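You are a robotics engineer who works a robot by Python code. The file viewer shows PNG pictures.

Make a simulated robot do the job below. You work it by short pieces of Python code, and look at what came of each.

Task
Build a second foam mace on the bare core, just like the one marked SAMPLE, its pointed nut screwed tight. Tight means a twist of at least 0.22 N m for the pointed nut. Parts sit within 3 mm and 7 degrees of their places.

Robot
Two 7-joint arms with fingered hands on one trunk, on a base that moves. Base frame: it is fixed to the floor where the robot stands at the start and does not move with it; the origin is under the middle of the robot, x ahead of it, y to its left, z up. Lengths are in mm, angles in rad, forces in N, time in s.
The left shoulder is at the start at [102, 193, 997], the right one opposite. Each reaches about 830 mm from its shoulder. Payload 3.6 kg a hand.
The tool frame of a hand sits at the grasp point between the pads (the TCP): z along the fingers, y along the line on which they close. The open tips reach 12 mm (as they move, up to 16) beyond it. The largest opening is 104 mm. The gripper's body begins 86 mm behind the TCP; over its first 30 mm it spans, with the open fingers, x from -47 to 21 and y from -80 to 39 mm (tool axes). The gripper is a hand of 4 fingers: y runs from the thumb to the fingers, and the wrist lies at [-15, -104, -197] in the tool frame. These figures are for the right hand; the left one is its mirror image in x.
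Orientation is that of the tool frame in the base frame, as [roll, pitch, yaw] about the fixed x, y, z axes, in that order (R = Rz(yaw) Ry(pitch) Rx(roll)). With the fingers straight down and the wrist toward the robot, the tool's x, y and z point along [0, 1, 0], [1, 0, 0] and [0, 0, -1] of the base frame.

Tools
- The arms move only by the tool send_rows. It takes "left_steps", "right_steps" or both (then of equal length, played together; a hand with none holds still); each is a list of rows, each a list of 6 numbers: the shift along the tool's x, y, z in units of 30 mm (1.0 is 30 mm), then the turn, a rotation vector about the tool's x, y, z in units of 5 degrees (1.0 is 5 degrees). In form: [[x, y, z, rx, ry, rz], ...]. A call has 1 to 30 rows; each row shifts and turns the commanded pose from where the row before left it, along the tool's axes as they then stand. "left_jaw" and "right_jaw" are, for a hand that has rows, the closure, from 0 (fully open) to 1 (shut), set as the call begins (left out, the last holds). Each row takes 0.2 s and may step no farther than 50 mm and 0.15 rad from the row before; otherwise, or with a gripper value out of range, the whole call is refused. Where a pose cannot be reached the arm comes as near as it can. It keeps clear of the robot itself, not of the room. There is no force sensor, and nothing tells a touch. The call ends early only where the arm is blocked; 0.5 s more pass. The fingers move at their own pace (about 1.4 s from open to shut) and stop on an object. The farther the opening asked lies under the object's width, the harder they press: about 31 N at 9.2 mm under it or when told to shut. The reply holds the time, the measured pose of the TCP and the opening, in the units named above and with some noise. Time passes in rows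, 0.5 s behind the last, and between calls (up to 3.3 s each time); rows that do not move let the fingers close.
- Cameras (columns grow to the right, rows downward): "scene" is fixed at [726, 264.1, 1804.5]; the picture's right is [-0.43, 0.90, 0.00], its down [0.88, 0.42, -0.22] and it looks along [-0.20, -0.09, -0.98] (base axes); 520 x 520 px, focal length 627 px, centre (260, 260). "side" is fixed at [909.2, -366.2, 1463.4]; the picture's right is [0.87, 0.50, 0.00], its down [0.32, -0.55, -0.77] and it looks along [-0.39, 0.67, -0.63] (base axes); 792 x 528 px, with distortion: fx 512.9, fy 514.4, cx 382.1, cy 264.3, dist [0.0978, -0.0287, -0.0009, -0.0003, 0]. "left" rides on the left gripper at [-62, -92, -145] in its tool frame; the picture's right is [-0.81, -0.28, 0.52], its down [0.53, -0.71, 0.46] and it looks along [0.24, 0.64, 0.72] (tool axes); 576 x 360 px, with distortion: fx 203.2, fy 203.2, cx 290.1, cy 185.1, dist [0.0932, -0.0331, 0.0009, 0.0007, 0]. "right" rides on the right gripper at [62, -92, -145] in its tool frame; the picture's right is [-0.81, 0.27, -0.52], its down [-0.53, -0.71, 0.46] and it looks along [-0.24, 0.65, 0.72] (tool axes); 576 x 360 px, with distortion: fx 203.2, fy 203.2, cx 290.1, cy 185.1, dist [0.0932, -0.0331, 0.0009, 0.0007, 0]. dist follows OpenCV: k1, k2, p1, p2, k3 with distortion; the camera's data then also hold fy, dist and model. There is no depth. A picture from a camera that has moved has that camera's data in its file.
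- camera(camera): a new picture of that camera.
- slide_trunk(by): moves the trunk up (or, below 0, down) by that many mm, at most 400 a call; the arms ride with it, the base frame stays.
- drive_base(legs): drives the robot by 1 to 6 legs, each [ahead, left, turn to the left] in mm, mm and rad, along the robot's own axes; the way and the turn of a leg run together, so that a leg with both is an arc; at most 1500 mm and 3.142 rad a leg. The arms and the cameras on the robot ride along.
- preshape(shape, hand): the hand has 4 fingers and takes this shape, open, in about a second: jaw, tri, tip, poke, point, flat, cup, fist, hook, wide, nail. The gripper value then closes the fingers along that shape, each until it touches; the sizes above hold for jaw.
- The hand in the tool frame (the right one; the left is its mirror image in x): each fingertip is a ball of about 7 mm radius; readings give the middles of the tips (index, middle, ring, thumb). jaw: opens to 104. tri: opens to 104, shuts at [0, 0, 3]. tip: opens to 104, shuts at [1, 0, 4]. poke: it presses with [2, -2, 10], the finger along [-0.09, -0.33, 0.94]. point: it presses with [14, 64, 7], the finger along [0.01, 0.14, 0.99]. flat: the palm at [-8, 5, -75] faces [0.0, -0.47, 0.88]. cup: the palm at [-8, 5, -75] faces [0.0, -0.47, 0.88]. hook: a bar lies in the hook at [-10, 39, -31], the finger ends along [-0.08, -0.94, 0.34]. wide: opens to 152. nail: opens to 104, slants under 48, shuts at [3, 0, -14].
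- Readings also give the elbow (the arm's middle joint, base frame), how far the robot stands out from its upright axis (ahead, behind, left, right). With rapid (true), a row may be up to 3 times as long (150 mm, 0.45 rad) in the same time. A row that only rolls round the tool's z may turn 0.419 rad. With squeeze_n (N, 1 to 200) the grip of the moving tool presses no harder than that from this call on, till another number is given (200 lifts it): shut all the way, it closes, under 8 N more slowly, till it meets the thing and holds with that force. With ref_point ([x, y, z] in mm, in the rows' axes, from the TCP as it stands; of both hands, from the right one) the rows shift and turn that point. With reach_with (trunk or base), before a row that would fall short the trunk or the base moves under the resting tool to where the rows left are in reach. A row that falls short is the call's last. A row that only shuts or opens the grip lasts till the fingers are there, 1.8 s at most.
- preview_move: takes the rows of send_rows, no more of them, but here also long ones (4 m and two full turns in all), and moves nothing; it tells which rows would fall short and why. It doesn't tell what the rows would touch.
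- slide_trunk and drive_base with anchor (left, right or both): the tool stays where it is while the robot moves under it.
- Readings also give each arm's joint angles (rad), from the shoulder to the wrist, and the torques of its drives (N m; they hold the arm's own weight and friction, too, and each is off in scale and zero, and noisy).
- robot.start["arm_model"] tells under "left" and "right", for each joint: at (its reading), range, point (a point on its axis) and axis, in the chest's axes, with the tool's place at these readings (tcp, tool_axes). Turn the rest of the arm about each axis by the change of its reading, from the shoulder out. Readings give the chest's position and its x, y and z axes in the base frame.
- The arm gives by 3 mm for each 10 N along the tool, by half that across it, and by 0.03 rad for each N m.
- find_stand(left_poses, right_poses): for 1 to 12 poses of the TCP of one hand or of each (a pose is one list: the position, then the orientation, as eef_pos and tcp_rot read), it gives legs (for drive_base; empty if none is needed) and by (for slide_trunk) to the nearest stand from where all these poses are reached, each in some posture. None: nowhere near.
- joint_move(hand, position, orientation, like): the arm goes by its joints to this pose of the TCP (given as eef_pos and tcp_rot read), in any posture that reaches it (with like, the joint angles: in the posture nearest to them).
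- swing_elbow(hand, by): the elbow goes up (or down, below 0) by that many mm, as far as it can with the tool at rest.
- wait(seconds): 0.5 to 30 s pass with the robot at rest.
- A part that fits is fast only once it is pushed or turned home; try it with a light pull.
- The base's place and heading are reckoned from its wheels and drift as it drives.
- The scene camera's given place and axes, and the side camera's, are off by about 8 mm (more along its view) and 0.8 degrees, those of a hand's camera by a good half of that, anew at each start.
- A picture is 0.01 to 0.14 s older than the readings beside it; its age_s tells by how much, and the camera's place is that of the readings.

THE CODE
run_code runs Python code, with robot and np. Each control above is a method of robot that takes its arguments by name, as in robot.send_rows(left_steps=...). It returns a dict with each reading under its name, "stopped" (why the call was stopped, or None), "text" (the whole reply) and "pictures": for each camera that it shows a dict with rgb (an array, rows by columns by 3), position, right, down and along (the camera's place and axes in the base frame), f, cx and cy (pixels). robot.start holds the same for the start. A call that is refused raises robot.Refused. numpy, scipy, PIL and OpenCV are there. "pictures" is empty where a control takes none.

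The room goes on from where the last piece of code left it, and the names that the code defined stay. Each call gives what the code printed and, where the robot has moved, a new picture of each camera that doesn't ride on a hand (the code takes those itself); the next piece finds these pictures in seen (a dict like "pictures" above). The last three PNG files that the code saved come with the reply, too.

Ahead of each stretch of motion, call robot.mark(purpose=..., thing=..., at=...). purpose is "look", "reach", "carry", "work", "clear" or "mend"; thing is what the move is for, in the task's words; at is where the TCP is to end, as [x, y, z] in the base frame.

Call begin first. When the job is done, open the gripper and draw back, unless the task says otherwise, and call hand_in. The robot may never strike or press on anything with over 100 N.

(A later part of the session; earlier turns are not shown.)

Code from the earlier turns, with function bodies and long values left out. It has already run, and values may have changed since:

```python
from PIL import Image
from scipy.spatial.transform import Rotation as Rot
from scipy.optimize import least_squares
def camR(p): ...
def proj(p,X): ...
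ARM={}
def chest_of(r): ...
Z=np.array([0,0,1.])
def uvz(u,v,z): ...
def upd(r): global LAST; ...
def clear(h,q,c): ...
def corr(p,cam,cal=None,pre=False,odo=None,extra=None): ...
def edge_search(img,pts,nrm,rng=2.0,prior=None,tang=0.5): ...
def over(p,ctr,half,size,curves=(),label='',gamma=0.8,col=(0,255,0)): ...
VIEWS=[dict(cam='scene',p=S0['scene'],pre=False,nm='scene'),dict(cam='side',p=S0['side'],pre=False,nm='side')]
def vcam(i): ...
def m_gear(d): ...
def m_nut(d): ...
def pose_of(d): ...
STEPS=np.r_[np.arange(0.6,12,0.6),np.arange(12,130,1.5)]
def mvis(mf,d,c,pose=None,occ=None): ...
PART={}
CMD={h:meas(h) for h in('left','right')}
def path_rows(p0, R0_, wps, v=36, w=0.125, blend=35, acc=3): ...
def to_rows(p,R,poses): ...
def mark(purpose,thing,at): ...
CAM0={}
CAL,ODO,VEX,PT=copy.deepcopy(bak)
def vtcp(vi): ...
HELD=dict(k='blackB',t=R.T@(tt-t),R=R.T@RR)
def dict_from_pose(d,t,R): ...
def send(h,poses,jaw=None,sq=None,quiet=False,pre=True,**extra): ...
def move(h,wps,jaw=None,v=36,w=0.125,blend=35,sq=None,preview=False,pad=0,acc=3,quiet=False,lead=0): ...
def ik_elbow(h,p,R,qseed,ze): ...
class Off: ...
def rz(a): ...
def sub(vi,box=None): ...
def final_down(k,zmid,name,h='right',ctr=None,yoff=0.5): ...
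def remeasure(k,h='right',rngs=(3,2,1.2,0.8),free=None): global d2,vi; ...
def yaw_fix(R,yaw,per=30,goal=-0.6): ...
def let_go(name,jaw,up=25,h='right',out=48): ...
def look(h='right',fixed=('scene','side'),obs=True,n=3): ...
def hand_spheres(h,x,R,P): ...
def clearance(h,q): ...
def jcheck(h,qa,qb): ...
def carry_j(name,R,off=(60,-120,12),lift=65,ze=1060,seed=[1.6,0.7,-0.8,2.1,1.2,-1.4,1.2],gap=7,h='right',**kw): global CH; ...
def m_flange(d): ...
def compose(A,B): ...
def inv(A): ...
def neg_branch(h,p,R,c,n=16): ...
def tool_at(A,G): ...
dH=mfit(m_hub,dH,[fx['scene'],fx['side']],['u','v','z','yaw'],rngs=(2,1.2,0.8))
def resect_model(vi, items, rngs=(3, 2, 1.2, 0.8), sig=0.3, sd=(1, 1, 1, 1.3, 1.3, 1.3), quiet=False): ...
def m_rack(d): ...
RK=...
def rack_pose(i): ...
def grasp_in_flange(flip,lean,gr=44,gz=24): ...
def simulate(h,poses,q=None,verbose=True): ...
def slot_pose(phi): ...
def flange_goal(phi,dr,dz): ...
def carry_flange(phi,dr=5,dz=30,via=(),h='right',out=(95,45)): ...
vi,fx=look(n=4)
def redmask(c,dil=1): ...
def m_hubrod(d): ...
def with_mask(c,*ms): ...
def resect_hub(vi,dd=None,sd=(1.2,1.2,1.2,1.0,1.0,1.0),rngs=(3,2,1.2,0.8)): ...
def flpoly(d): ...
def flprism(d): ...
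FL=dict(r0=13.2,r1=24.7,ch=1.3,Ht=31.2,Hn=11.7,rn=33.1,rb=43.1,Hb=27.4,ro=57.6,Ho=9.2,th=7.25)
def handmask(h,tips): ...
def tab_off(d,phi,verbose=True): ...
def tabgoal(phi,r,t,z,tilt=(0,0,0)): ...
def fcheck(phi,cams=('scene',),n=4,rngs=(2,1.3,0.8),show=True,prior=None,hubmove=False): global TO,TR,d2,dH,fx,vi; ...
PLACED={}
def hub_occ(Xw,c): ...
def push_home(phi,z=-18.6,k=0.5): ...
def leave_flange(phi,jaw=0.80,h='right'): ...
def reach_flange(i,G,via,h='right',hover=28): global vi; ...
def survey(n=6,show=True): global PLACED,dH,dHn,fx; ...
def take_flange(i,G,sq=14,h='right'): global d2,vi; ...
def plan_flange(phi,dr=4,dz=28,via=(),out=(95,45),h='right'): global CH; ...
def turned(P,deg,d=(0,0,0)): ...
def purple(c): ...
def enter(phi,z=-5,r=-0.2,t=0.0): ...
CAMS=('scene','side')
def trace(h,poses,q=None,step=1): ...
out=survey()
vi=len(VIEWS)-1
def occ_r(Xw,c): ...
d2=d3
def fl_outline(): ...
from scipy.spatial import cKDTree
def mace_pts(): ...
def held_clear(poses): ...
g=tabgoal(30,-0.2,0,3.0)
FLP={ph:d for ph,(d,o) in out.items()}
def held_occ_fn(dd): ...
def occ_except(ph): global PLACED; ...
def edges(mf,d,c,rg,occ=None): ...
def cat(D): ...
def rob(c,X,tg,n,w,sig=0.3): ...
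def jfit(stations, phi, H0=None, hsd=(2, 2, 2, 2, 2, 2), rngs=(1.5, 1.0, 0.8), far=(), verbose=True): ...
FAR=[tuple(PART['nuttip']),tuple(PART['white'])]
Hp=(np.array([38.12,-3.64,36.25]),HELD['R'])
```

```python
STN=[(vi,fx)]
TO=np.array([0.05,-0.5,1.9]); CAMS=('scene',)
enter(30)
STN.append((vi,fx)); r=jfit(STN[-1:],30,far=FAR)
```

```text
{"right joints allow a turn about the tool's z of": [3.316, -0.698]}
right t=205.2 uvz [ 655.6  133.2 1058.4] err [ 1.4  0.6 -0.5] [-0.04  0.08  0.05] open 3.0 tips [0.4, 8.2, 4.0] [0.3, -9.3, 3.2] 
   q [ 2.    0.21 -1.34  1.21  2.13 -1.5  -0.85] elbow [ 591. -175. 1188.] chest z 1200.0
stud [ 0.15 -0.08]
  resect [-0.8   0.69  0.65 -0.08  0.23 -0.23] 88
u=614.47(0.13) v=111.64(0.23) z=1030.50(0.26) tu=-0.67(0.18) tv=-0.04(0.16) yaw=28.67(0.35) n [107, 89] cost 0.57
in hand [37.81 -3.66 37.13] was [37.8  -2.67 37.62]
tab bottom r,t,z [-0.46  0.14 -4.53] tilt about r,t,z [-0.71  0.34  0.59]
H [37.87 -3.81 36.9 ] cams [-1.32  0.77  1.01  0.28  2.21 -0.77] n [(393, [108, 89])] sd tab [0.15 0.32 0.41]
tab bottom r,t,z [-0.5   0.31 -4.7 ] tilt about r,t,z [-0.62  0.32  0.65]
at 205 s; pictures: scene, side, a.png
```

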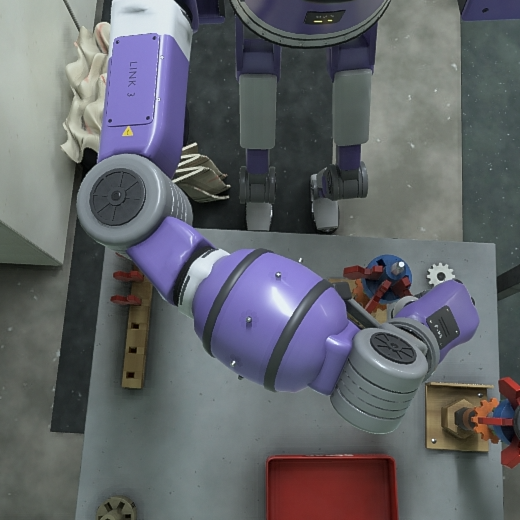

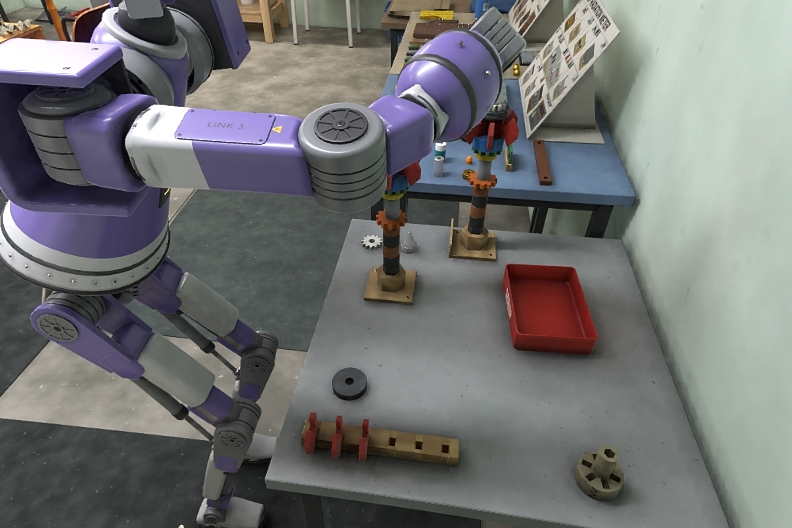

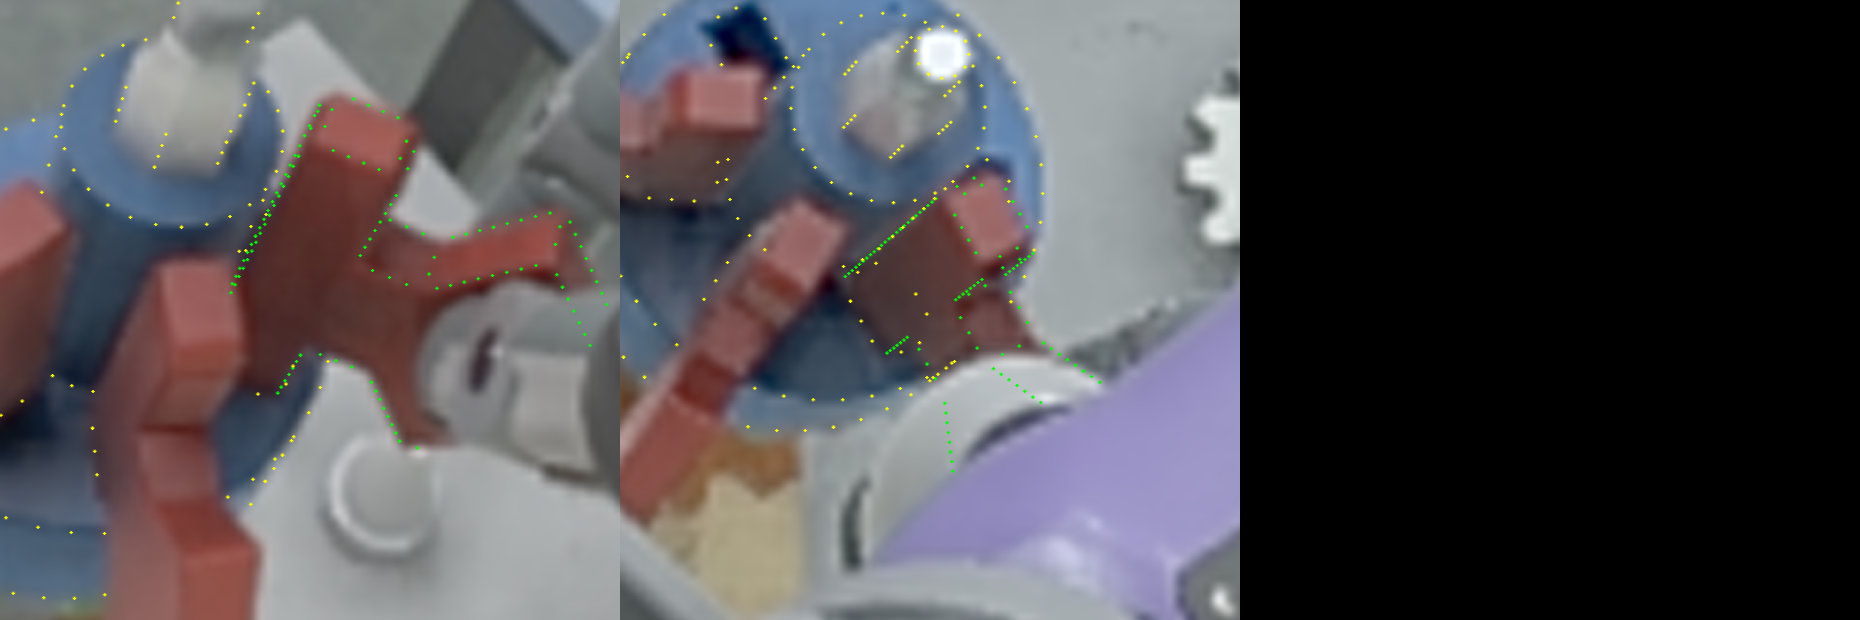

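```python
push_home(30,z=-19.0)
fcheck(30,cams=CAMS,rngs=(3,2,1.3,0.8),prior=dict(tu=4,tv=4,yaw=3,z=5)); r=jfit([(vi,fx)],30,far=FAR)
```

```text
{"right joints allow a turn about the tool's z of": [3.316, -0.698]}
right t=206.2 uvz [ 656.8  133.7 1045.5] err [3.  0.3 0.8] [-0.05  0.06  0.  ] open 3.0 tips [0.4, 8.2, 4.0] [0.3, -9.3, 3.2] 
   q [ 2.    0.22 -1.38  1.22  2.14 -1.47 -0.87] elbow [ 595. -177. 1188.] chest z 1198.0
stud [0.11 0.05]
  resect [-1.44 -0.82  0.91  0.16  0.02 -0.05] 91
u=614.73(0.16) v=111.12(0.25) z=1017.18(0.30) tu=-0.43(0.19) tv=0.43(0.24) yaw=28.92(0.37) n [90, 71] cost 0.51
in hand [38.14 -4.21 36.02] was [37.81 -3.66 37.13]
tab bottom r,t,z [ -0.58  -0.24 -17.95] tilt about r,t,z [-0.28  0.64  0.85]
H [38.22 -4.49 35.65] cams [-2.05 -1.    1.32 -0.5   1.98 -0.3 ] n [(385, [93, 74])] sd tab [0.27 0.33 0.41]
tab bottom r,t,z [ -0.74  -0.19 -17.98] tilt about r,t,z [-0.25  0.61  0.95]
at 206 s; pictures: scene, side, a.png
```

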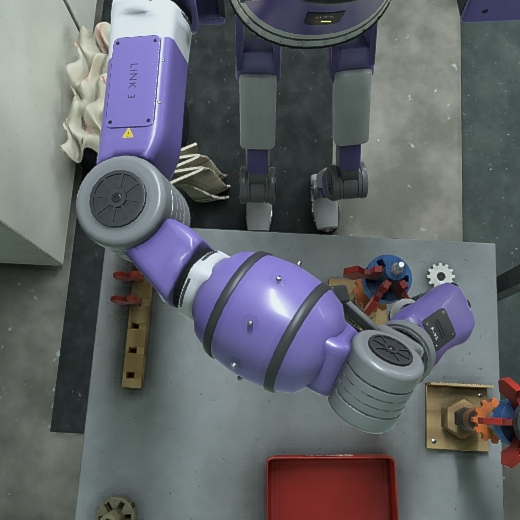

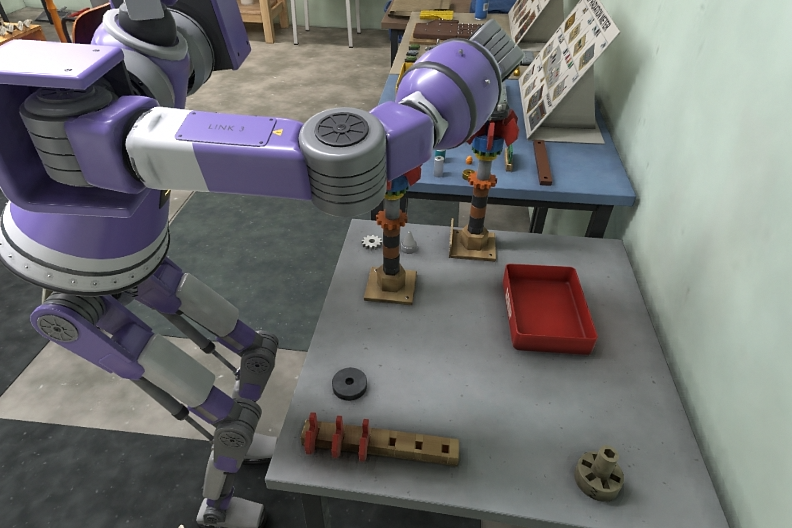

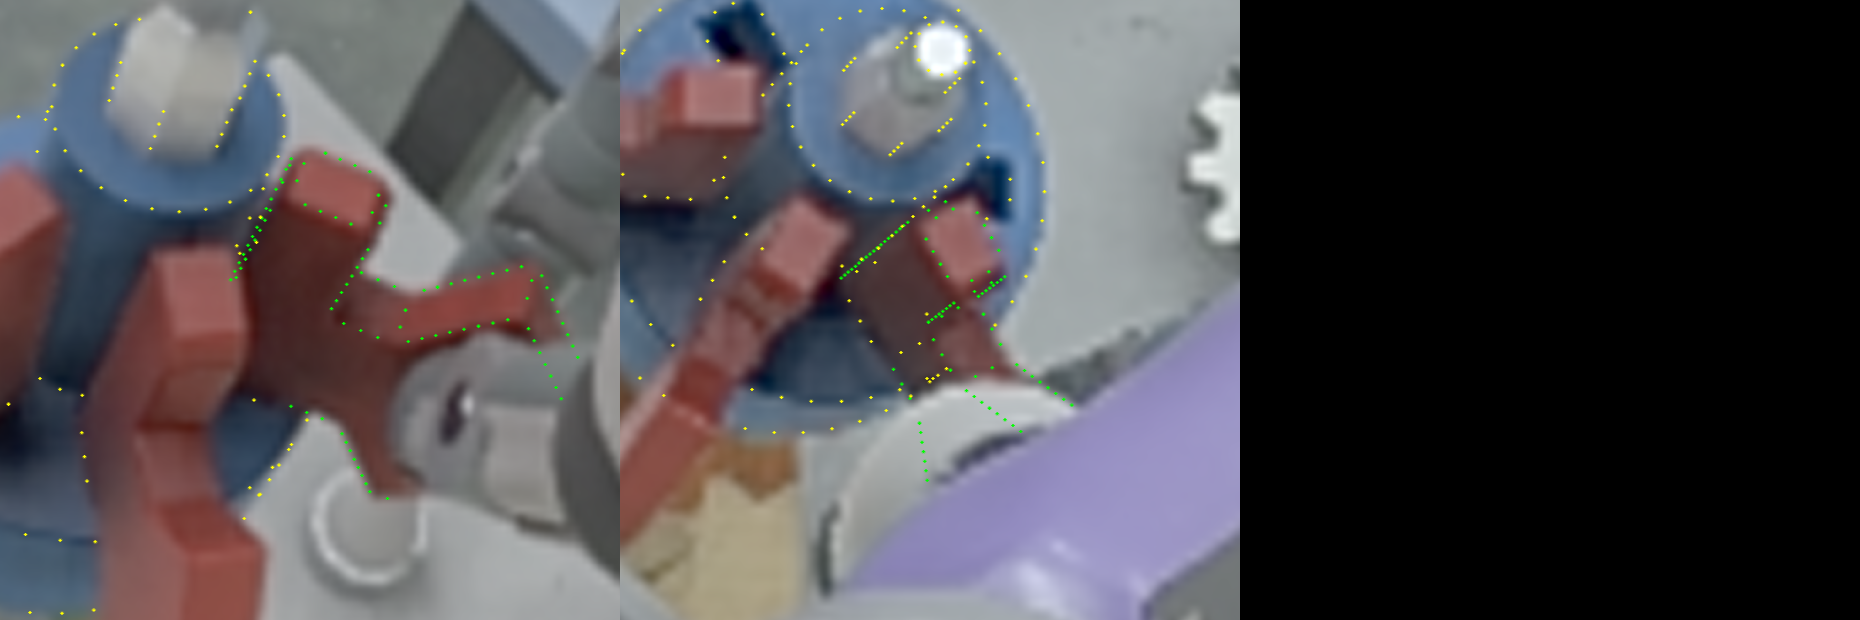

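```python
CH=chest_of(LAST)
p0,R=CMD['right']; Rs=slot_pose(30)[1]
for lean in (10,15,20,25):
    G=grasp_in_flange(1,lean,44,26); pg,Rg=compose(rack_pose(0),G)
    via=[(p0+Rs@np.array([14,0,26.]),R),(p0+Rs@np.array([36,-25,55.]),R),(uvz(690,-20,1060),rz(20)@R)]
    poses=path_rows(p0,R,via+[(pg+Z*85,Rg),(pg+Z*28,Rg),(pg,Rg)],blend=40,acc=4); print('lean',lean,len(poses)); q=simulate('right',poses)
    if lean==15: trace('right',poses,step=2)
```

```text
lean 10 22
end q [ 1.39  1.22 -1.42  1.7   1.79 -1.61 -2.69] elbow [ 410. -438. 1112.] min margin 0.11 err 0.0 torso 499 clear [-14.  50.  18.]
lean 15 22
end q [ 1.36  1.24 -1.4   1.67  1.85 -1.59 -2.8 ] elbow [ 405. -441. 1113.] min margin 0.11 err 0.0 torso 501 clear [-14.  50.  18.]
0 [ 657.  135. 1053.] [ 2.01  0.21 -1.37  1.2   2.15 -1.48 -0.87] e 0.0 [-14.  56. 280.]
2 [ 682.  134. 1086.] [ 2.08  0.13 -1.35  1.    2.18 -1.59 -0.93] e 0.0 [  9.  50. 313.]
4 [ 695.   80. 1087.] [ 2.08  0.2  -1.34  0.96  2.19 -1.73 -1.09] e 0.0 [ 23.  90. 314.]
6 [ 691.   13. 1069.] [ 2.04  0.33 -1.34  1.06  2.19 -1.85 -1.26] e 0.0 [ 47. 149. 296.]
8 [ 674.  -47. 1041.] [ 1.97  0.51 -1.33  1.26  2.18 -1.88 -1.41] e 0.0 [ 82. 209. 268.]
10 [ 644.  -99. 1005.] [ 1.87  0.72 -1.31  1.5   2.16 -1.85 -1.6 ] e 0.0 [126. 272. 232.]
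12 [ 613. -151.  968.] [ 1.76  0.92 -1.29  1.67  2.12 -1.84 -1.84] e 0.0 [181. 336. 195.]
14 [ 583. -203.  932.] [ 1.65  1.1  -1.28  1.77  2.06 -1.82 -2.14] e 0.0 [238. 401. 159.]
16 [ 552. -255.  896.] [ 1.54  1.27 -1.3   1.82  1.99 -1.78 -2.48] e 0.0 [298. 464. 123.]
18 [ 535. -284.  844.] [ 1.43  1.31 -1.35  1.77  1.91 -1.69 -2.73] e 0.0 [331. 497.  71.]
20 [ 535. -284.  800.] [ 1.37  1.25 -1.39  1.69  1.86 -1.61 -2.78] e 0.0 [331. 497.  27.]
21 [ 535. -284.  791.] [ 1.36  1.24 -1.4   1.67  1.85 -1.59 -2.8 ] e 0.0 [331. 497.  18.]
lean 20 22
end q [ 1.33  1.25 -1.37  1.63  1.91 -1.58 -2.9 ] elbow [ 400. -443. 1112.] min margin 0.10 err 0.0 torso 502 clear [-14.  50.  18.]
lean 25 22
end q [ 1.01  1.22 -0.98  1.58  1.87 -1.69 -2.97] elbow [ 384. -441. 1086.] min margin 0.03 err 0.0 torso 497 clear [-14.  50.  18.]
at 206 s; pictures: none, as the robot has not moved
```

```python
G=grasp_in_flange(1,15,44,26); pg,Rg=compose(rack_pose(0),G)
via=[(p0+Rs@np.array([14,0,26.]),R),(p0+Rs@np.array([30,-28,48.]),R),(uvz(680,-30,1045),rz(8)@R)]
poses=path_rows(p0,R,via+[(pg+Z*85,Rg),(pg+Z*28,Rg)],blend=40,acc=4); q=trace('right',poses)
def tips_clear(poses,tips,rad=9,h='right'):
    T=cKDTree(mace_pts()); return np.round([T.query(p+np.array(tips)@R.T)[0].min()-rad for p,R in poses])
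PLACED[30]=1; print(tips_clear(poses,[[0,17.6,4.6],[0,-17.7,2.7]])); PLACED.pop(30)
idx=np.unique(np.linspace(0,len(poses)-1,min(30,len(poses))).round().astype(int))
print(robot.preview_move(right_steps=to_rows(p0,R,poses+[(pg,Rg)]))['text'][:600])
```

```text
0 [ 657.  135. 1052.] [ 2.01  0.21 -1.37  1.2   2.15 -1.48 -0.87] e 0.0 [-14.  56. 279.]
1 [ 665.  138. 1067.] [ 2.04  0.18 -1.36  1.13  2.16 -1.52 -0.88] e 0.0 [ -6.  52. 294.]
2 [ 682.  130. 1083.] [ 2.07  0.15 -1.35  1.02  2.18 -1.58 -0.93] e 0.0 [  7.  54. 310.]
3 [ 692.  106. 1087.] [ 2.08  0.19 -1.34  1.    2.19 -1.63 -0.98] e 0.0 [ 14.  69. 314.]
4 [ 689.   73. 1077.] [ 2.05  0.28 -1.34  1.09  2.19 -1.65 -1.01] e 0.0 [ 21. 100. 304.]
5 [ 686.   40. 1067.] [ 2.03  0.37 -1.34  1.17  2.19 -1.67 -1.05] e 0.0 [ 30. 131. 294.]
6 [ 683.    7. 1056.] [ 2.    0.45 -1.34  1.23  2.19 -1.7  -1.1 ] e 0.0 [ 47. 161. 283.]
7 [ 678.  -25. 1045.] [ 1.97  0.53 -1.34  1.29  2.19 -1.72 -1.15] e 0.0 [ 68. 192. 272.]
8 [ 667.  -53. 1030.] [ 1.93  0.62 -1.32  1.38  2.19 -1.74 -1.25] e 0.0 [ 87. 223. 257.]
9 [ 652.  -79. 1012.] [ 1.88  0.71 -1.31  1.48  2.18 -1.74 -1.37] e 0.0 [108. 253. 239.]
10 [ 637. -105.  995.] [ 1.83  0.8  -1.3   1.56  2.17 -1.75 -1.5 ] e 0.0 [132. 284. 222.]
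11 [ 622. -131.  978.] [ 1.78  0.89 -1.29  1.63  2.15 -1.76 -1.65] e 0.0 [159. 315. 205.]
12 [ 608. -157.  960.] [ 1.73  0.97 -1.29  1.69  2.13 -1.77 -1.8 ] e 0.0 [187. 347. 187.]
13 [ 593. -183.  943.] [ 1.68  1.06 -1.29  1.74  2.1  -1.78 -1.96] e 0.0 [216. 378. 170.]
14 [ 578. -209.  926.] [ 1.63  1.14 -1.29  1.78  2.07 -1.78 -2.14] e 0.0 [246. 410. 153.]
15 [ 563. -235.  908.] [ 1.58  1.21 -1.3   1.81  2.03 -1.78 -2.32] e 0.0 [275. 443. 135.]
16 [ 548. -261.  891.] [ 1.53  1.29 -1.31  1.82  1.99 -1.76 -2.52] e 0.0 [305. 474. 118.]
17 [ 538. -280.  869.] [ 1.48  1.33 -1.33  1.81  1.94 -1.73 -2.68] e 0.0 [327. 493.  96.]
18 [ 535. -284.  845.] [ 1.44  1.31 -1.35  1.77  1.91 -1.69 -2.73] e 0.0 [331. 497.  72.]
19 [ 535. -284.  828.] [ 1.41  1.29 -1.37  1.74  1.89 -1.65 -2.75] e 0.0 [331. 497.  55.]
20 [ 535. -284.  819.] [ 1.4   1.28 -1.38  1.73  1.88 -1.64 -2.76] e 0.0 [331. 497.  46.]
[  4.  11.  24.  31.  22.  27.  50.  73.  92. 114. 142. 172. 204. 237. 271. 305. 337. 362. 376. 385. 389.]
every row is in reach
right fingertips at the last pose, as now bent (base frame): [[596.0, -58.0, 785.0], [609.0, -63.0, 848.0], [606.0, -50.0, 860.0], [612.0, -52.0, 786.0]]
at 206 s; pictures: scene, side
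```

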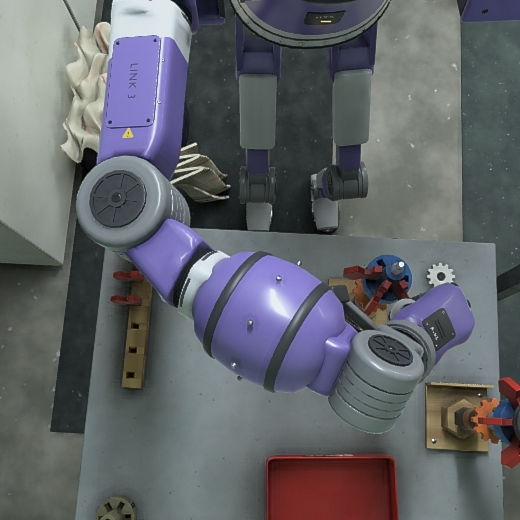

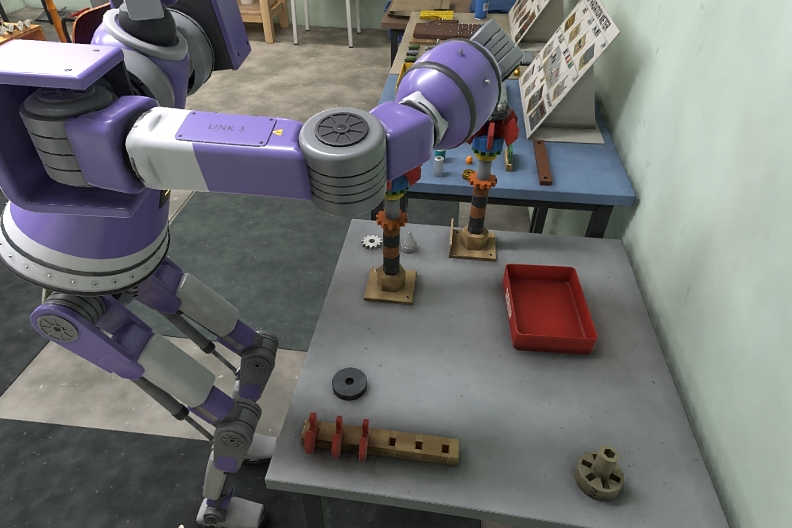

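```python
_=leave_flange(30)
reach_flange(0,G,via)
out=survey(); FLP={ph:d for ph,(d,o) in out.items()}
c=vcam(vi); Xw,T,a,n,vis=mvis(m_rack,RK,c); Image.fromarray(over(c,np.array([310,230.]),110,900,[a[vis]],gamma=0.7)).save('b.png')
```

```text
right t=207.9 uvz [ 656.6  133.9 1045.7] err [3.  0.5 0.9] [-0.11  0.05 -0.06] open 19.6 tips [-0.5, 17.2, 3.6] [-0.6, -18.5, 3.1] 
   q [ 2.    0.22 -1.38  1.22  2.14 -1.47 -0.87] elbow [ 595. -177. 1188.] chest z 1198.0
end q [ 1.4   1.28 -1.38  1.73  1.88 -1.64 -2.76] elbow [ 399. -446. 1125.] min margin 0.23 err 0.0 torso 501 clear [-14.  52.  46.]
{"right joints allow a turn about the tool's z of": [3.142, -0.349]}
right t=212.5 uvz [ 535.6 -282.7  817. ] err [ 0.1  0.9 -2. ] [ 0.18  0.14 -0.36] open 19.6 tips [-0.5, 17.2, 3.6] [-0.6, -18.5, 3.1] 
   q [ 1.36  1.27 -1.34  1.71  1.87 -1.65 -2.76] elbow [ 400. -443. 1121.] chest z 1199.8
  resect [ 0.99  0.03  1.65  0.44  0.41 -0.78] 288
stud [ 0.13 -0.11]
u=614.34(0.06) v=111.17(0.07) z=1062.30(0.11) yaw=27.87(0.36) n [135, 108] cost 0.55
-30 tab bottom r,t,z [ -1.4   -0.56 -17.67] tilt about r,t,z [-0.54  2.14  0.32]
-90 tab bottom r,t,z [ -0.92   0.24 -17.47] tilt about r,t,z [ 0.51  2.67 -1.06]
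30 tab bottom r,t,z [ -1.33   0.   -17.42] tilt about r,t,z [-0.1   2.26 -0.53]
at 213 s; pictures: scene, side, a.png, b.png
```

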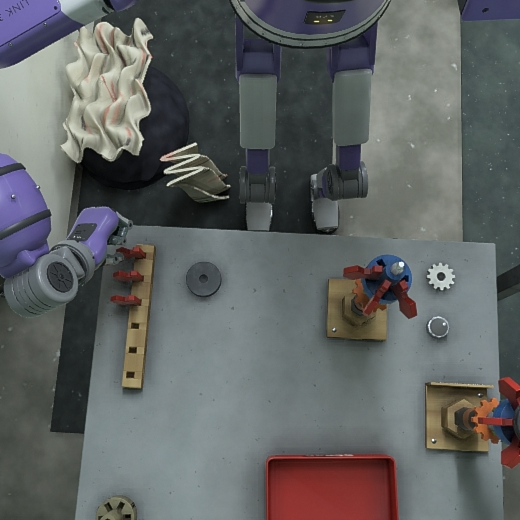

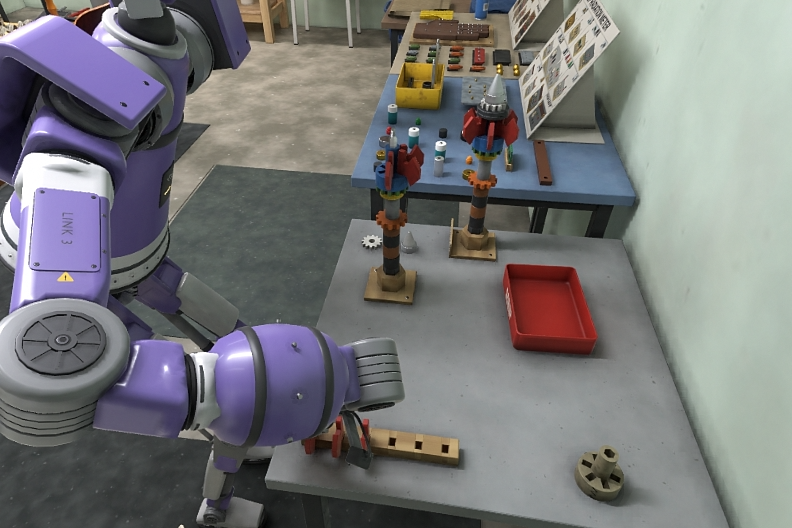

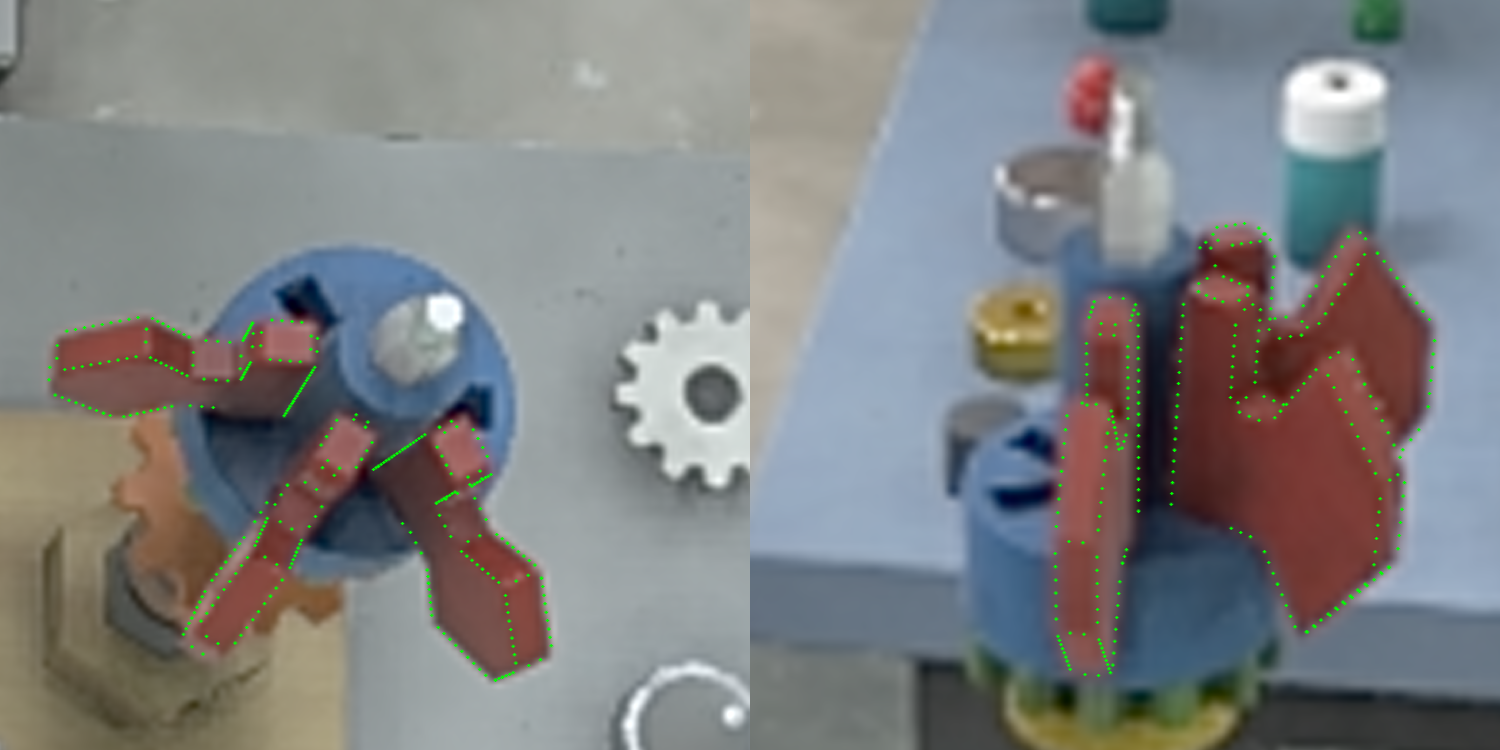

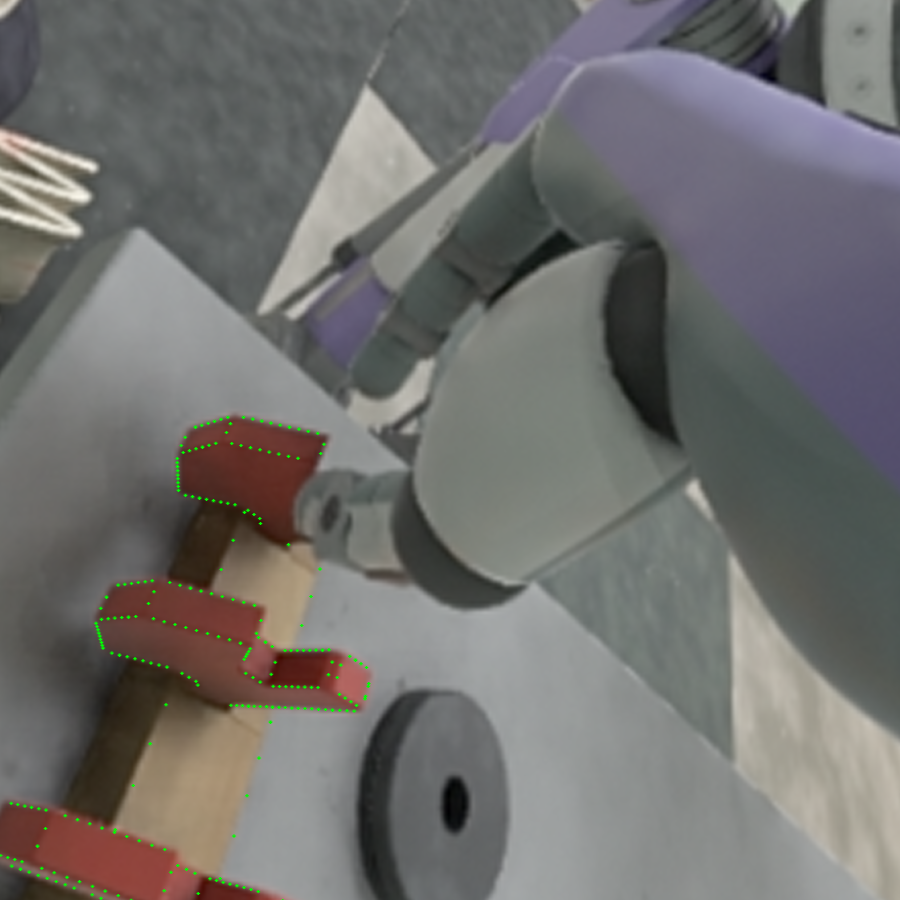

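```python
for k in('u','v','yaw'): dH[k]=0.5*(dH[k]+dHn[k])
def grasp_in_flange(flip,lean,gr=44,gz=24):
    y=np.array([0,-1. if flip else 1.,0]); z=np.array([-np.sin(np.radians(lean)),0,-np.cos(np.radians(lean))]); R=np.stack([np.cross(y,z),y,z],1)
    return np.array([gr,0,gz])-R@np.array([0.2,-0.6,3.6]),R
G=grasp_in_flange(1,15,44.5,25)
t,R=vtcp(vi); A=inv(rack_pose(0)); print('tips in flange',[(A[0]+A[1]@(t+R@x)).round(1) for x in np.array(LAST['right_fingertips'])])
take_flange(0,G)
```

```text
tips in flange [array([ 42.1, -20.3,  51.2]), array([ 48.4,   0.7, 101.7]), array([ 34.6,   3.6, 114.8]), array([42.3, 15.4, 51.6])]
{"right joints allow a turn about the tool's z of": [1.92, -0.349]}
right t=213.7 uvz [ 539.7 -282.4  791.1] err [3.4 1.5 1.4] [0.23 0.14 0.1 ] open 19.6 tips [-0.5, 17.2, 3.6] [-0.6, -18.5, 3.1] 
   q [ 1.36  1.22 -1.4   1.64  1.85 -1.6  -2.81] elbow [ 408. -437. 1108.] chest z 1201.0
right t=215.2 uvz [ 539.4 -282.2  791.4] err [3.1 1.8 1.7] [0.24 0.25 0.07] open 4.5 tips [1.9, 6.1, 4.4] [0.1, -11.0, 2.2] 
   q [ 1.36  1.22 -1.4   1.64  1.85 -1.6  -2.81] elbow [ 408. -437. 1108.] chest z 1201.0
  resect [ 0.18 -0.05  1.55  0.33  0.35 -0.05] 213
u=538.29(0.57) v=-237.81(0.34) tu=1.92(0.34) tv=1.71(0.42) yaw=-89.81(0.58) n [39] cost 0.38
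in hand [-35.09  -1.01  39.85] was [0. 0. 0.]
tips in flange [array([45. , -8.6, 24. ]), array([44.2,  8.4, 27. ])]
at 215 s; pictures: scene, side, b.png
```

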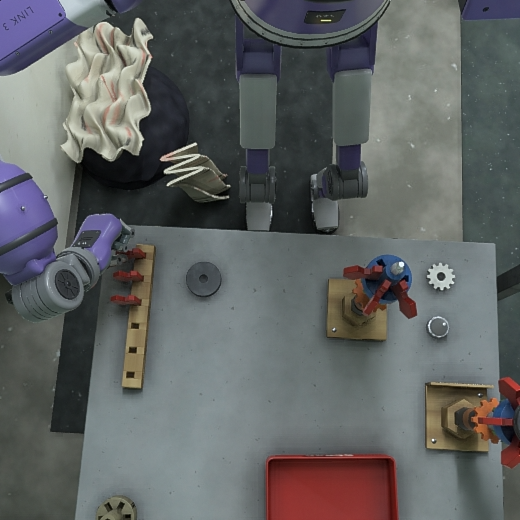

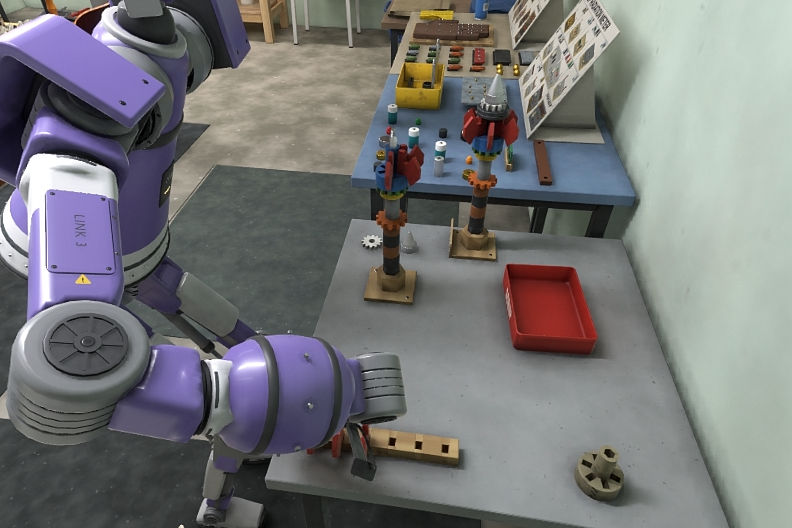

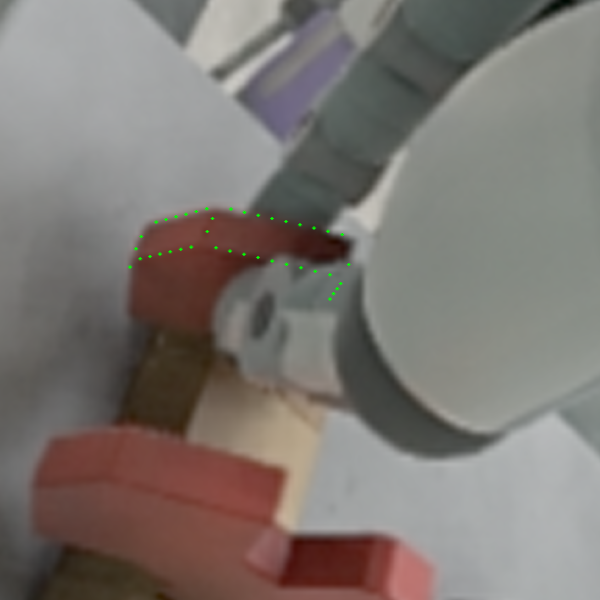

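```python
CH=chest_of(LAST); p0,Rc=CMD['right']
def fgoal(phi,dr,dz):
    t,R=slot_pose(30); A=compose((t,R@rz(phi-30)),(np.array([dr,0,dz]),np.eye(3))); return compose(A,inv((HELD['t'],HELD['R'])))
def carry_flange_poses(phi,mids):
    p0,Rc=CMD['right']; up=pose_of(d2)[1][:,2]
    return path_rows(p0,Rc,[(p0+up*75,Rc)]+mids+[fgoal(phi,18,50),fgoal(phi,4,28)],blend=45,acc=4)
mids=[(uvz(555,-80,1010),fgoal(215,0,0)[1]),fgoal(160,40,62),fgoal(120,32,62)]
poses=carry_flange_poses(90,mids); q=trace('right',poses); print(held_clear(poses)); simulate('right',poses); simulate('right',[fgoal(90,0,0)],q=q)
```

```text
0 [ 537. -284.  799.] [ 1.37  1.24 -1.4   1.67  1.86 -1.61 -2.79] e 0.0 [331. 497.  26.]
1 [ 537. -284.  817.] [ 1.39  1.26 -1.38  1.7   1.87 -1.64 -2.77] e 0.0 [331. 498.  44.]
2 [ 538. -284.  842.] [ 1.43  1.29 -1.36  1.75  1.9  -1.68 -2.74] e 0.0 [331. 497.  69.]
3 [ 540. -274.  870.] [ 1.47  1.32 -1.33  1.8   1.95 -1.71 -2.65] e 0.0 [322. 491.  97.]
4 [ 542. -252.  889.] [ 1.49  1.33 -1.31  1.87  2.02 -1.66 -2.48] e 0.0 [302. 474. 116.]
5 [ 544. -227.  907.] [ 1.51  1.34 -1.28  1.94  2.06 -1.59 -2.31] e 0.0 [276. 453. 134.]
6 [ 545. -201.  925.] [ 1.54  1.34 -1.26  2.01  2.1  -1.52 -2.13] e 0.0 [249. 431. 152.]
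7 [ 547. -176.  942.] [ 1.57  1.33 -1.24  2.08  2.11 -1.44 -1.95] e 0.0 [223. 408. 169.]
8 [ 549. -151.  960.] [ 1.6   1.32 -1.22  2.14  2.1  -1.36 -1.76] e 0.0 [197. 384. 187.]
9 [ 551. -126.  978.] [ 1.64  1.29 -1.2   2.21  2.08 -1.28 -1.55] e 0.0 [171. 360. 205.]
10 [ 553. -101.  995.] [ 1.68  1.25 -1.19  2.26  2.02 -1.22 -1.32] e 0.0 [145. 337. 222.]
11 [ 554.  -75. 1011.] [ 1.74  1.19 -1.19  2.32  1.94 -1.16 -1.07] e 0.0 [118. 313. 238.]
12 [ 552.  -47. 1024.] [ 1.79  1.12 -1.2   2.37  1.84 -1.12 -0.8 ] e 0.0 [ 92. 290. 251.]
13 [ 550.  -18. 1037.] [ 1.86  1.02 -1.21  2.41  1.71 -1.11 -0.5 ] e 0.0 [ 66. 268. 264.]
14 [ 548.   10. 1049.] [ 1.92  0.91 -1.23  2.43  1.57 -1.13 -0.21] e 0.0 [ 43. 248. 276.]
15 [ 546.   39. 1062.] [ 1.99  0.78 -1.26  2.43  1.46 -1.18  0.07] e 0.0 [ 24. 228. 289.]
16 [ 543.   67. 1074.] [ 2.06  0.64 -1.28  2.41  1.37 -1.26  0.32] e 0.0 [ 14. 210. 301.]
17 [ 541.   96. 1087.] [ 2.12  0.49 -1.29  2.37  1.31 -1.35  0.53] e 0.0 [ 12. 194. 314.]
18 [ 539.  123. 1098.] [ 2.18  0.36 -1.31  2.3   1.28 -1.43  0.71] e 0.0 [ 13. 180. 325.]
19 [ 541.  142. 1106.] [ 2.23  0.26 -1.33  2.23  1.26 -1.5   0.85] e 0.0 [ 18. 169. 333.]
20 [ 547.  153. 1108.] [ 2.26  0.19 -1.35  2.17  1.25 -1.56  0.97] e 0.0 [ 19. 159. 335.]
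21 [ 554.  159. 1108.] [ 2.28  0.14 -1.37  2.12  1.23 -1.61  1.07] e 0.0 [ 16. 149. 335.]
22 [ 562.  165. 1108.] [ 2.29  0.09 -1.39  2.06  1.23 -1.67  1.16] e 0.0 [ 14. 138. 335.]
23 [ 570.  171. 1108.] [ 2.31  0.04 -1.41  1.99  1.23 -1.72  1.24] e 0.0 [ 14. 128. 335.]
24 [ 577.  176. 1108.] [ 2.32 -0.   -1.43  1.91  1.24 -1.77  1.32] e 0.0 [ 14. 119. 335.]
25 [ 586.  178. 1106.] [ 2.32 -0.04 -1.45  1.84  1.25 -1.81  1.4 ] e 0.0 [ 12. 110. 333.]
26 [ 595.  178. 1104.] [ 2.32 -0.07 -1.46  1.78  1.26 -1.86  1.47] e 0.0 [  8. 102. 331.]
27 [ 604.  176. 1101.] [ 2.32 -0.09 -1.48  1.71  1.27 -1.9   1.54] e 0.0 [  4.  94. 328.]
28 [ 612.  175. 1098.] [ 2.32 -0.12 -1.5   1.64  1.28 -1.94  1.6 ] e 0.0 [  1.  87. 325.]
29 [ 618.  172. 1094.] [ 2.31 -0.14 -1.51  1.59  1.29 -1.97  1.66] e 0.0 [ -2.  83. 321.]
30 [ 619.  164. 1081.] [ 2.29 -0.11 -1.53  1.63  1.28 -1.96  1.68] e 0.0 [-10.  87. 308.]
31 [ 619.  160. 1074.] [ 2.27 -0.1  -1.54  1.66  1.27 -1.95  1.69] e 0.0 [-14.  90. 301.]
[375. 366. 353. 332. 304. 275. 246. 217. 190. 163. 139. 115.  91.  68.  47.  34.  33.  30.  33.  36.  36.  33.  32.  31.  31.  30.  26.  22.  20.  18.  10.
   5.]
end q [ 2.27 -0.1  -1.54  1.66  1.27 -1.95  1.69] elbow [ 570.  -82. 1268.] min margin 0.04 err 0.0 torso 246 clear [-14.  83.  26.]
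end q [ 2.23 -0.09 -1.59  1.7   1.23 -1.93  1.73] elbow [ 575.  -85. 1254.] min margin 0.08 err 0.0 torso 254 clear [-23.  92. 273.]
at 215 s; pictures: none, as the robot has not moved
```

```python
def margins(q,h='right'): m=ARM[h]['rng']; return np.minimum(q-m[:,0],m[:,1]-q).min()
for nm,P,seed in [('90 this',fgoal(90,2,15),q),('150 this',fgoal(150,2,15),[2.2,0.3,-1.4,2.2,1.3,-1.4,0.7]),('-150 this',fgoal(210,2,15),[1.9,0.7,-1.3,2.2,1.8,-1.2,-0.5])]+[('90 flip%d lean%d'%(fl,ln),compose(compose(slot_pose(90),(np.array([2,0,15.]),np.eye(3))),grasp_in_flange(fl,ln)),sd_) for fl,ln,sd_ in[(1,0,q),(1,5,q),(0,-15,[2,0.1,-1.3,1,2.1,-1.7,-1.8]),(0,-5,[2,0.1,-1.3,1,2.1,-1.7,-1.8])]]:
    print(nm)
    for ze in(1050,1120,1190,1260,1320):
        qq,e=ik_elbow('right',P[0],P[1],seed,ze); print('  ',ze,qq.round(2),'e %.1f'%e,'m %.2f'%margins(qq),'torso %.0f'%clear('right',qq,CH),clearance('right',qq).round(0))
```

```text
90 this
   1050 [ 2.11 -0.07 -1.48  1.69  1.1  -2.    1.64] e 51.4 m 0.01 torso 265 [-17.  84. 275.]
   1120 [ 2.14 -0.08 -1.49  1.68  1.14 -2.    1.66] e 33.2 m 0.01 torso 260 [-18.  86. 280.]
   1190 [ 2.17 -0.09 -1.5   1.68  1.17 -2.    1.68] e 14.9 m 0.01 torso 256 [-18.  89. 284.]
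   1260 [ 2.25 -0.09 -1.56  1.68  1.25 -1.95  1.71] e 0.0 m 0.06 torso 250 [-18.  91. 288.]
   1320 [ 2.47 -0.11 -1.76  1.68  1.46 -1.71  1.76] e 0.0 m 0.29 torso 232 [-18.  91. 288.]
150 this
   1050 [ 1.58  0.07 -0.98  2.2   0.74 -2.    0.54] e 6.5 m 0.01 torso 202 [-20. 137. 264.]
   1120 [ 1.75  0.15 -1.11  2.19  0.89 -1.87  0.69] e 0.0 m 0.14 torso 200 [-18. 138. 288.]
   1190 [ 2.    0.24 -1.31  2.19  1.03 -1.64  0.85] e 0.0 m 0.32 torso 200 [-18. 138. 288.]
   1260 [ 2.24  0.28 -1.52  2.19  1.14 -1.41  0.97] e 0.0 m 0.32 torso 200 [-18. 138. 288.]
   1320 [ 2.47  0.27 -1.71  2.19  1.22 -1.2   1.06] e 0.0 m 0.32 torso 200 [-18. 138. 288.]
-150 this
   1050 [ 1.47  0.29 -0.7   2.12  1.43 -1.73 -0.53] e 0.0 m 0.28 torso 286 [-18. 178. 242.]
   1120 [ 1.72  0.5  -1.    2.12  1.59 -1.4  -0.51] e 0.0 m 0.40 torso 286 [-18. 178. 288.]
   1190 [ 1.99  0.6  -1.31  2.12  1.73 -1.13 -0.54] e 0.0 m 0.40 torso 286 [-18. 178. 288.]
   1260 [ 2.29  0.63 -1.63  2.12  1.9  -0.87 -0.61] e 0.0 m 0.40 torso 286 [-18. 178. 288.]
   1320 [ 2.54  0.58 -1.92  2.12  2.11 -0.66 -0.75] e 0.0 m 0.40 torso 286 [-18. 178. 288.]
90 flip1 lean0
   1050 [ 1.91  0.06 -1.29  1.93  0.88 -2.    1.7 ] e 33.9 m 0.01 torso 251 [-32.  96. 277.]
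   1120 [ 1.96  0.06 -1.32  1.92  0.93 -2.    1.74] e 17.3 m 0.01 torso 246 [-32.  99. 282.]
   1190 [ 2.    0.05 -1.34  1.92  0.97 -2.    1.77] e 0.2 m 0.01 torso 242 [-29. 102. 287.]
   1260 [ 2.24  0.08 -1.55  1.92  1.18 -1.77  1.9 ] e 0.0 m 0.24 torso 237 [-29. 102. 287.]
   1320 [ 2.46  0.06 -1.73  1.92  1.34 -1.54  1.97] e 0.0 m 0.46 torso 226 [-29. 102. 287.]
90 flip1 lean5
   1050 [ 1.98  0.03 -1.35  1.86  0.95 -2.    1.69] e 40.0 m 0.01 torso 255 [-28.  93. 275.]
   1120 [ 2.02  0.02 -1.37  1.86  0.99 -2.    1.72] e 22.8 m 0.01 torso 251 [-28.  95. 280.]
   1190 [ 2.06  0.01 -1.39  1.85  1.03 -2.    1.75] e 5.3 m 0.01 torso 247 [-27.  98. 285.]
   1260 [ 2.24  0.02 -1.55  1.85  1.2  -1.83  1.84] e 0.0 m 0.18 torso 240 [-26.  99. 287.]
   1320 [ 2.46  0.01 -1.73  1.85  1.37 -1.6   1.91] e 0.0 m 0.40 torso 228 [-26.  99. 287.]
90 flip0 lean-15
   1050 [ 1.73 -0.03 -0.89  1.27  1.79 -2.   -1.7 ] e 20.7 m 0.01 torso 361 [-26.  91. 282.]
   1120 [ 1.77 -0.03 -0.92  1.23  1.81 -2.   -1.73] e 2.9 m 0.01 torso 359 [-24.  87. 286.]
   1190 [ 2.    0.08 -1.3   1.22  2.15 -1.75 -1.84] e 0.0 m 0.25 torso 353 [-23.  86. 287.]
   1260 [ 2.26  0.09 -1.73  1.22  2.53 -1.55 -2.04] e 0.0 m 0.34 torso 330 [-23.  86. 287.]
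   1320 [ 2.46  0.02 -2.07  1.22  2.85 -1.45 -2.24] e 2.6 m 0.01 torso 299 [-23.  87. 287.]
90 flip0 lean-5
   1050 [ 1.85 -0.06 -1.06  1.16  1.88 -2.   -1.67] e 30.5 m 0.01 torso 348 [-20.  82. 279.]
   1120 [ 1.89 -0.07 -1.1   1.11  1.91 -2.   -1.7 ] e 12.9 m 0.01 torso 343 [-18.  78. 283.]
   1190 [ 1.99 -0.05 -1.26  1.07  2.06 -1.92 -1.76] e 0.0 m 0.08 torso 335 [-17.  75. 287.]
   1260 [ 2.26 -0.03 -1.74  1.07  2.49 -1.7  -1.95] e 0.0 m 0.31 torso 307 [-17.  75. 287.]
   1320 [ 2.47 -0.11 -2.11  1.07  2.85 -1.59 -2.16] e 3.1 m 0.01 torso 274 [-17.  76. 287.]
at 215 s; pictures: none, as the robot has not moved
```

```python
mids=[(uvz(565,-70,1020),fgoal(210,0,0)[1]),fgoal(175,28,62)]
poses=carry_flange_poses(150,mids); q=trace('right',poses,step=2); print(held_clear(poses)); simulate('right',poses); simulate('right',[fgoal(150,0,0)],q=q)
def hand_body_clear(poses):
    T=cKDTree(mace_pts()); L=[([0,8,4],8),([0,-9,3],8),([0,25,-15],11),([0,-25,-20],11),([-11,30,-30],11),([-28,30,-35],11),([-10,0,-52],9),([-26,-5,-60],9),([-10,10,-85],40),([62,-92,-145],28)]
    return np.round([min(T.query(p+R@np.array(c,float))[0]-r for c,r in L) for p,R in poses])
print(hand_body_clear(poses+[fgoal(150,0,0)]))
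```

```text
0 [ 537. -284.  799.] [ 1.37  1.24 -1.4   1.67  1.86 -1.61 -2.79] e 0.0 [331. 497.  26.]
2 [ 538. -284.  843.] [ 1.43  1.29 -1.36  1.75  1.9  -1.69 -2.74] e 0.0 [331. 497.  70.]
4 [ 543. -251.  890.] [ 1.49  1.33 -1.3   1.87  2.02 -1.66 -2.47] e 0.0 [301. 473. 117.]
6 [ 549. -202.  926.] [ 1.54  1.34 -1.26  2.    2.1  -1.52 -2.13] e 0.0 [248. 430. 153.]
8 [ 555. -152.  961.] [ 1.6   1.32 -1.22  2.13  2.11 -1.36 -1.75] e 0.0 [196. 382. 188.]
10 [ 561. -103.  997.] [ 1.69  1.25 -1.19  2.24  2.02 -1.22 -1.31] e 0.0 [144. 334. 224.]
12 [ 562.  -48. 1030.] [ 1.81  1.11 -1.19  2.34  1.85 -1.13 -0.8 ] e 0.0 [ 89. 285. 257.]
14 [ 555.   17. 1060.] [ 1.95  0.88 -1.23  2.39  1.62 -1.14 -0.25] e 0.0 [ 34. 238. 287.]
16 [ 547.   82. 1089.] [ 2.09  0.6  -1.27  2.34  1.44 -1.24  0.24] e 0.0 [ 10. 199. 316.]
18 [ 547.  126. 1104.] [ 2.19  0.38 -1.31  2.26  1.33 -1.36  0.58] e 0.0 [  7. 173. 331.]
20 [ 558.  141. 1099.] [ 2.24  0.27 -1.37  2.2   1.24 -1.47  0.86] e 0.0 [  1. 154. 326.]
22 [ 571.  142. 1082.] [ 2.22  0.26 -1.42  2.18  1.18 -1.49  0.94] e 0.0 [ -9. 142. 309.]
23 [ 575.  139. 1074.] [ 2.2   0.27 -1.44  2.18  1.16 -1.48  0.94] e 0.0 [-14. 139. 301.]
[375. 365. 352. 331. 303. 274. 245. 217. 190. 164. 139. 115.  90.  62.  37.  26.  30.  26.  25.  23.  20.  18.  10.   5.]
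end q [ 2.2   0.27 -1.44  2.18  1.16 -1.48  0.94] elbow [ 584. -196. 1250.] min margin 0.13 err 0.0 torso 194 clear [-14. 139.  26.]
end q [ 2.15  0.28 -1.5   2.2   1.07 -1.46  0.95] elbow [ 586. -199. 1233.] min margin 0.31 err 0.0 torso 208 clear [-23. 137. 273.]
[348. 342. 334. 317. 291. 263. 235. 205. 176. 148. 121.  95.  74.  59.  52.  43.  45.  52.  53.  51.  48.  46.  36.  29.  22.]
at 215 s; pictures: none, as the robot has not moved
```

```python
mark('carry','red flange',fgoal(150,0,0)[0]); send('right',poses)
CAMS=('scene','side')
fcheck(150,cams=CAMS,rngs=(4,3,2,1.3,0.8),prior=dict(tu=4,tv=4,yaw=4,z=2)); STN=[(vi,fx)]
```

```text
{"right joints allow a turn about the tool's z of": [2.269, -3.142]}
right t=220.5 uvz [ 576.7  139.2 1073.3] err [ 2.   0.  -0.7] [ 0.06 -0.39  0.18] open 4.3 tips [1.9, 6.1, 4.4] [0.9, -10.2, 2.2] 
   q [ 2.19  0.27 -1.44  2.18  1.14 -1.49  0.93] elbow [ 584. -195. 1252.] chest z 1201.7
stud [ 0.17 -0.17]
  resect [-0.09  0.47 -0.23 -0.1   0.03 -0.  ] 53
u=610.73(0.07) v=113.37(0.11) z=1045.33(0.14) tu=-4.99(0.13) tv=1.93(0.15) yaw=150.69(0.17) n [66, 135, 103] cost 0.49
in hand [-34.78  -1.97  38.61] was [-35.09  -1.01  39.85]
tab bottom r,t,z [ 3.19  2.67 10.22] tilt about r,t,z [5.38 0.95 2.63]
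at 221 s; pictures: scene, side, a.png
```

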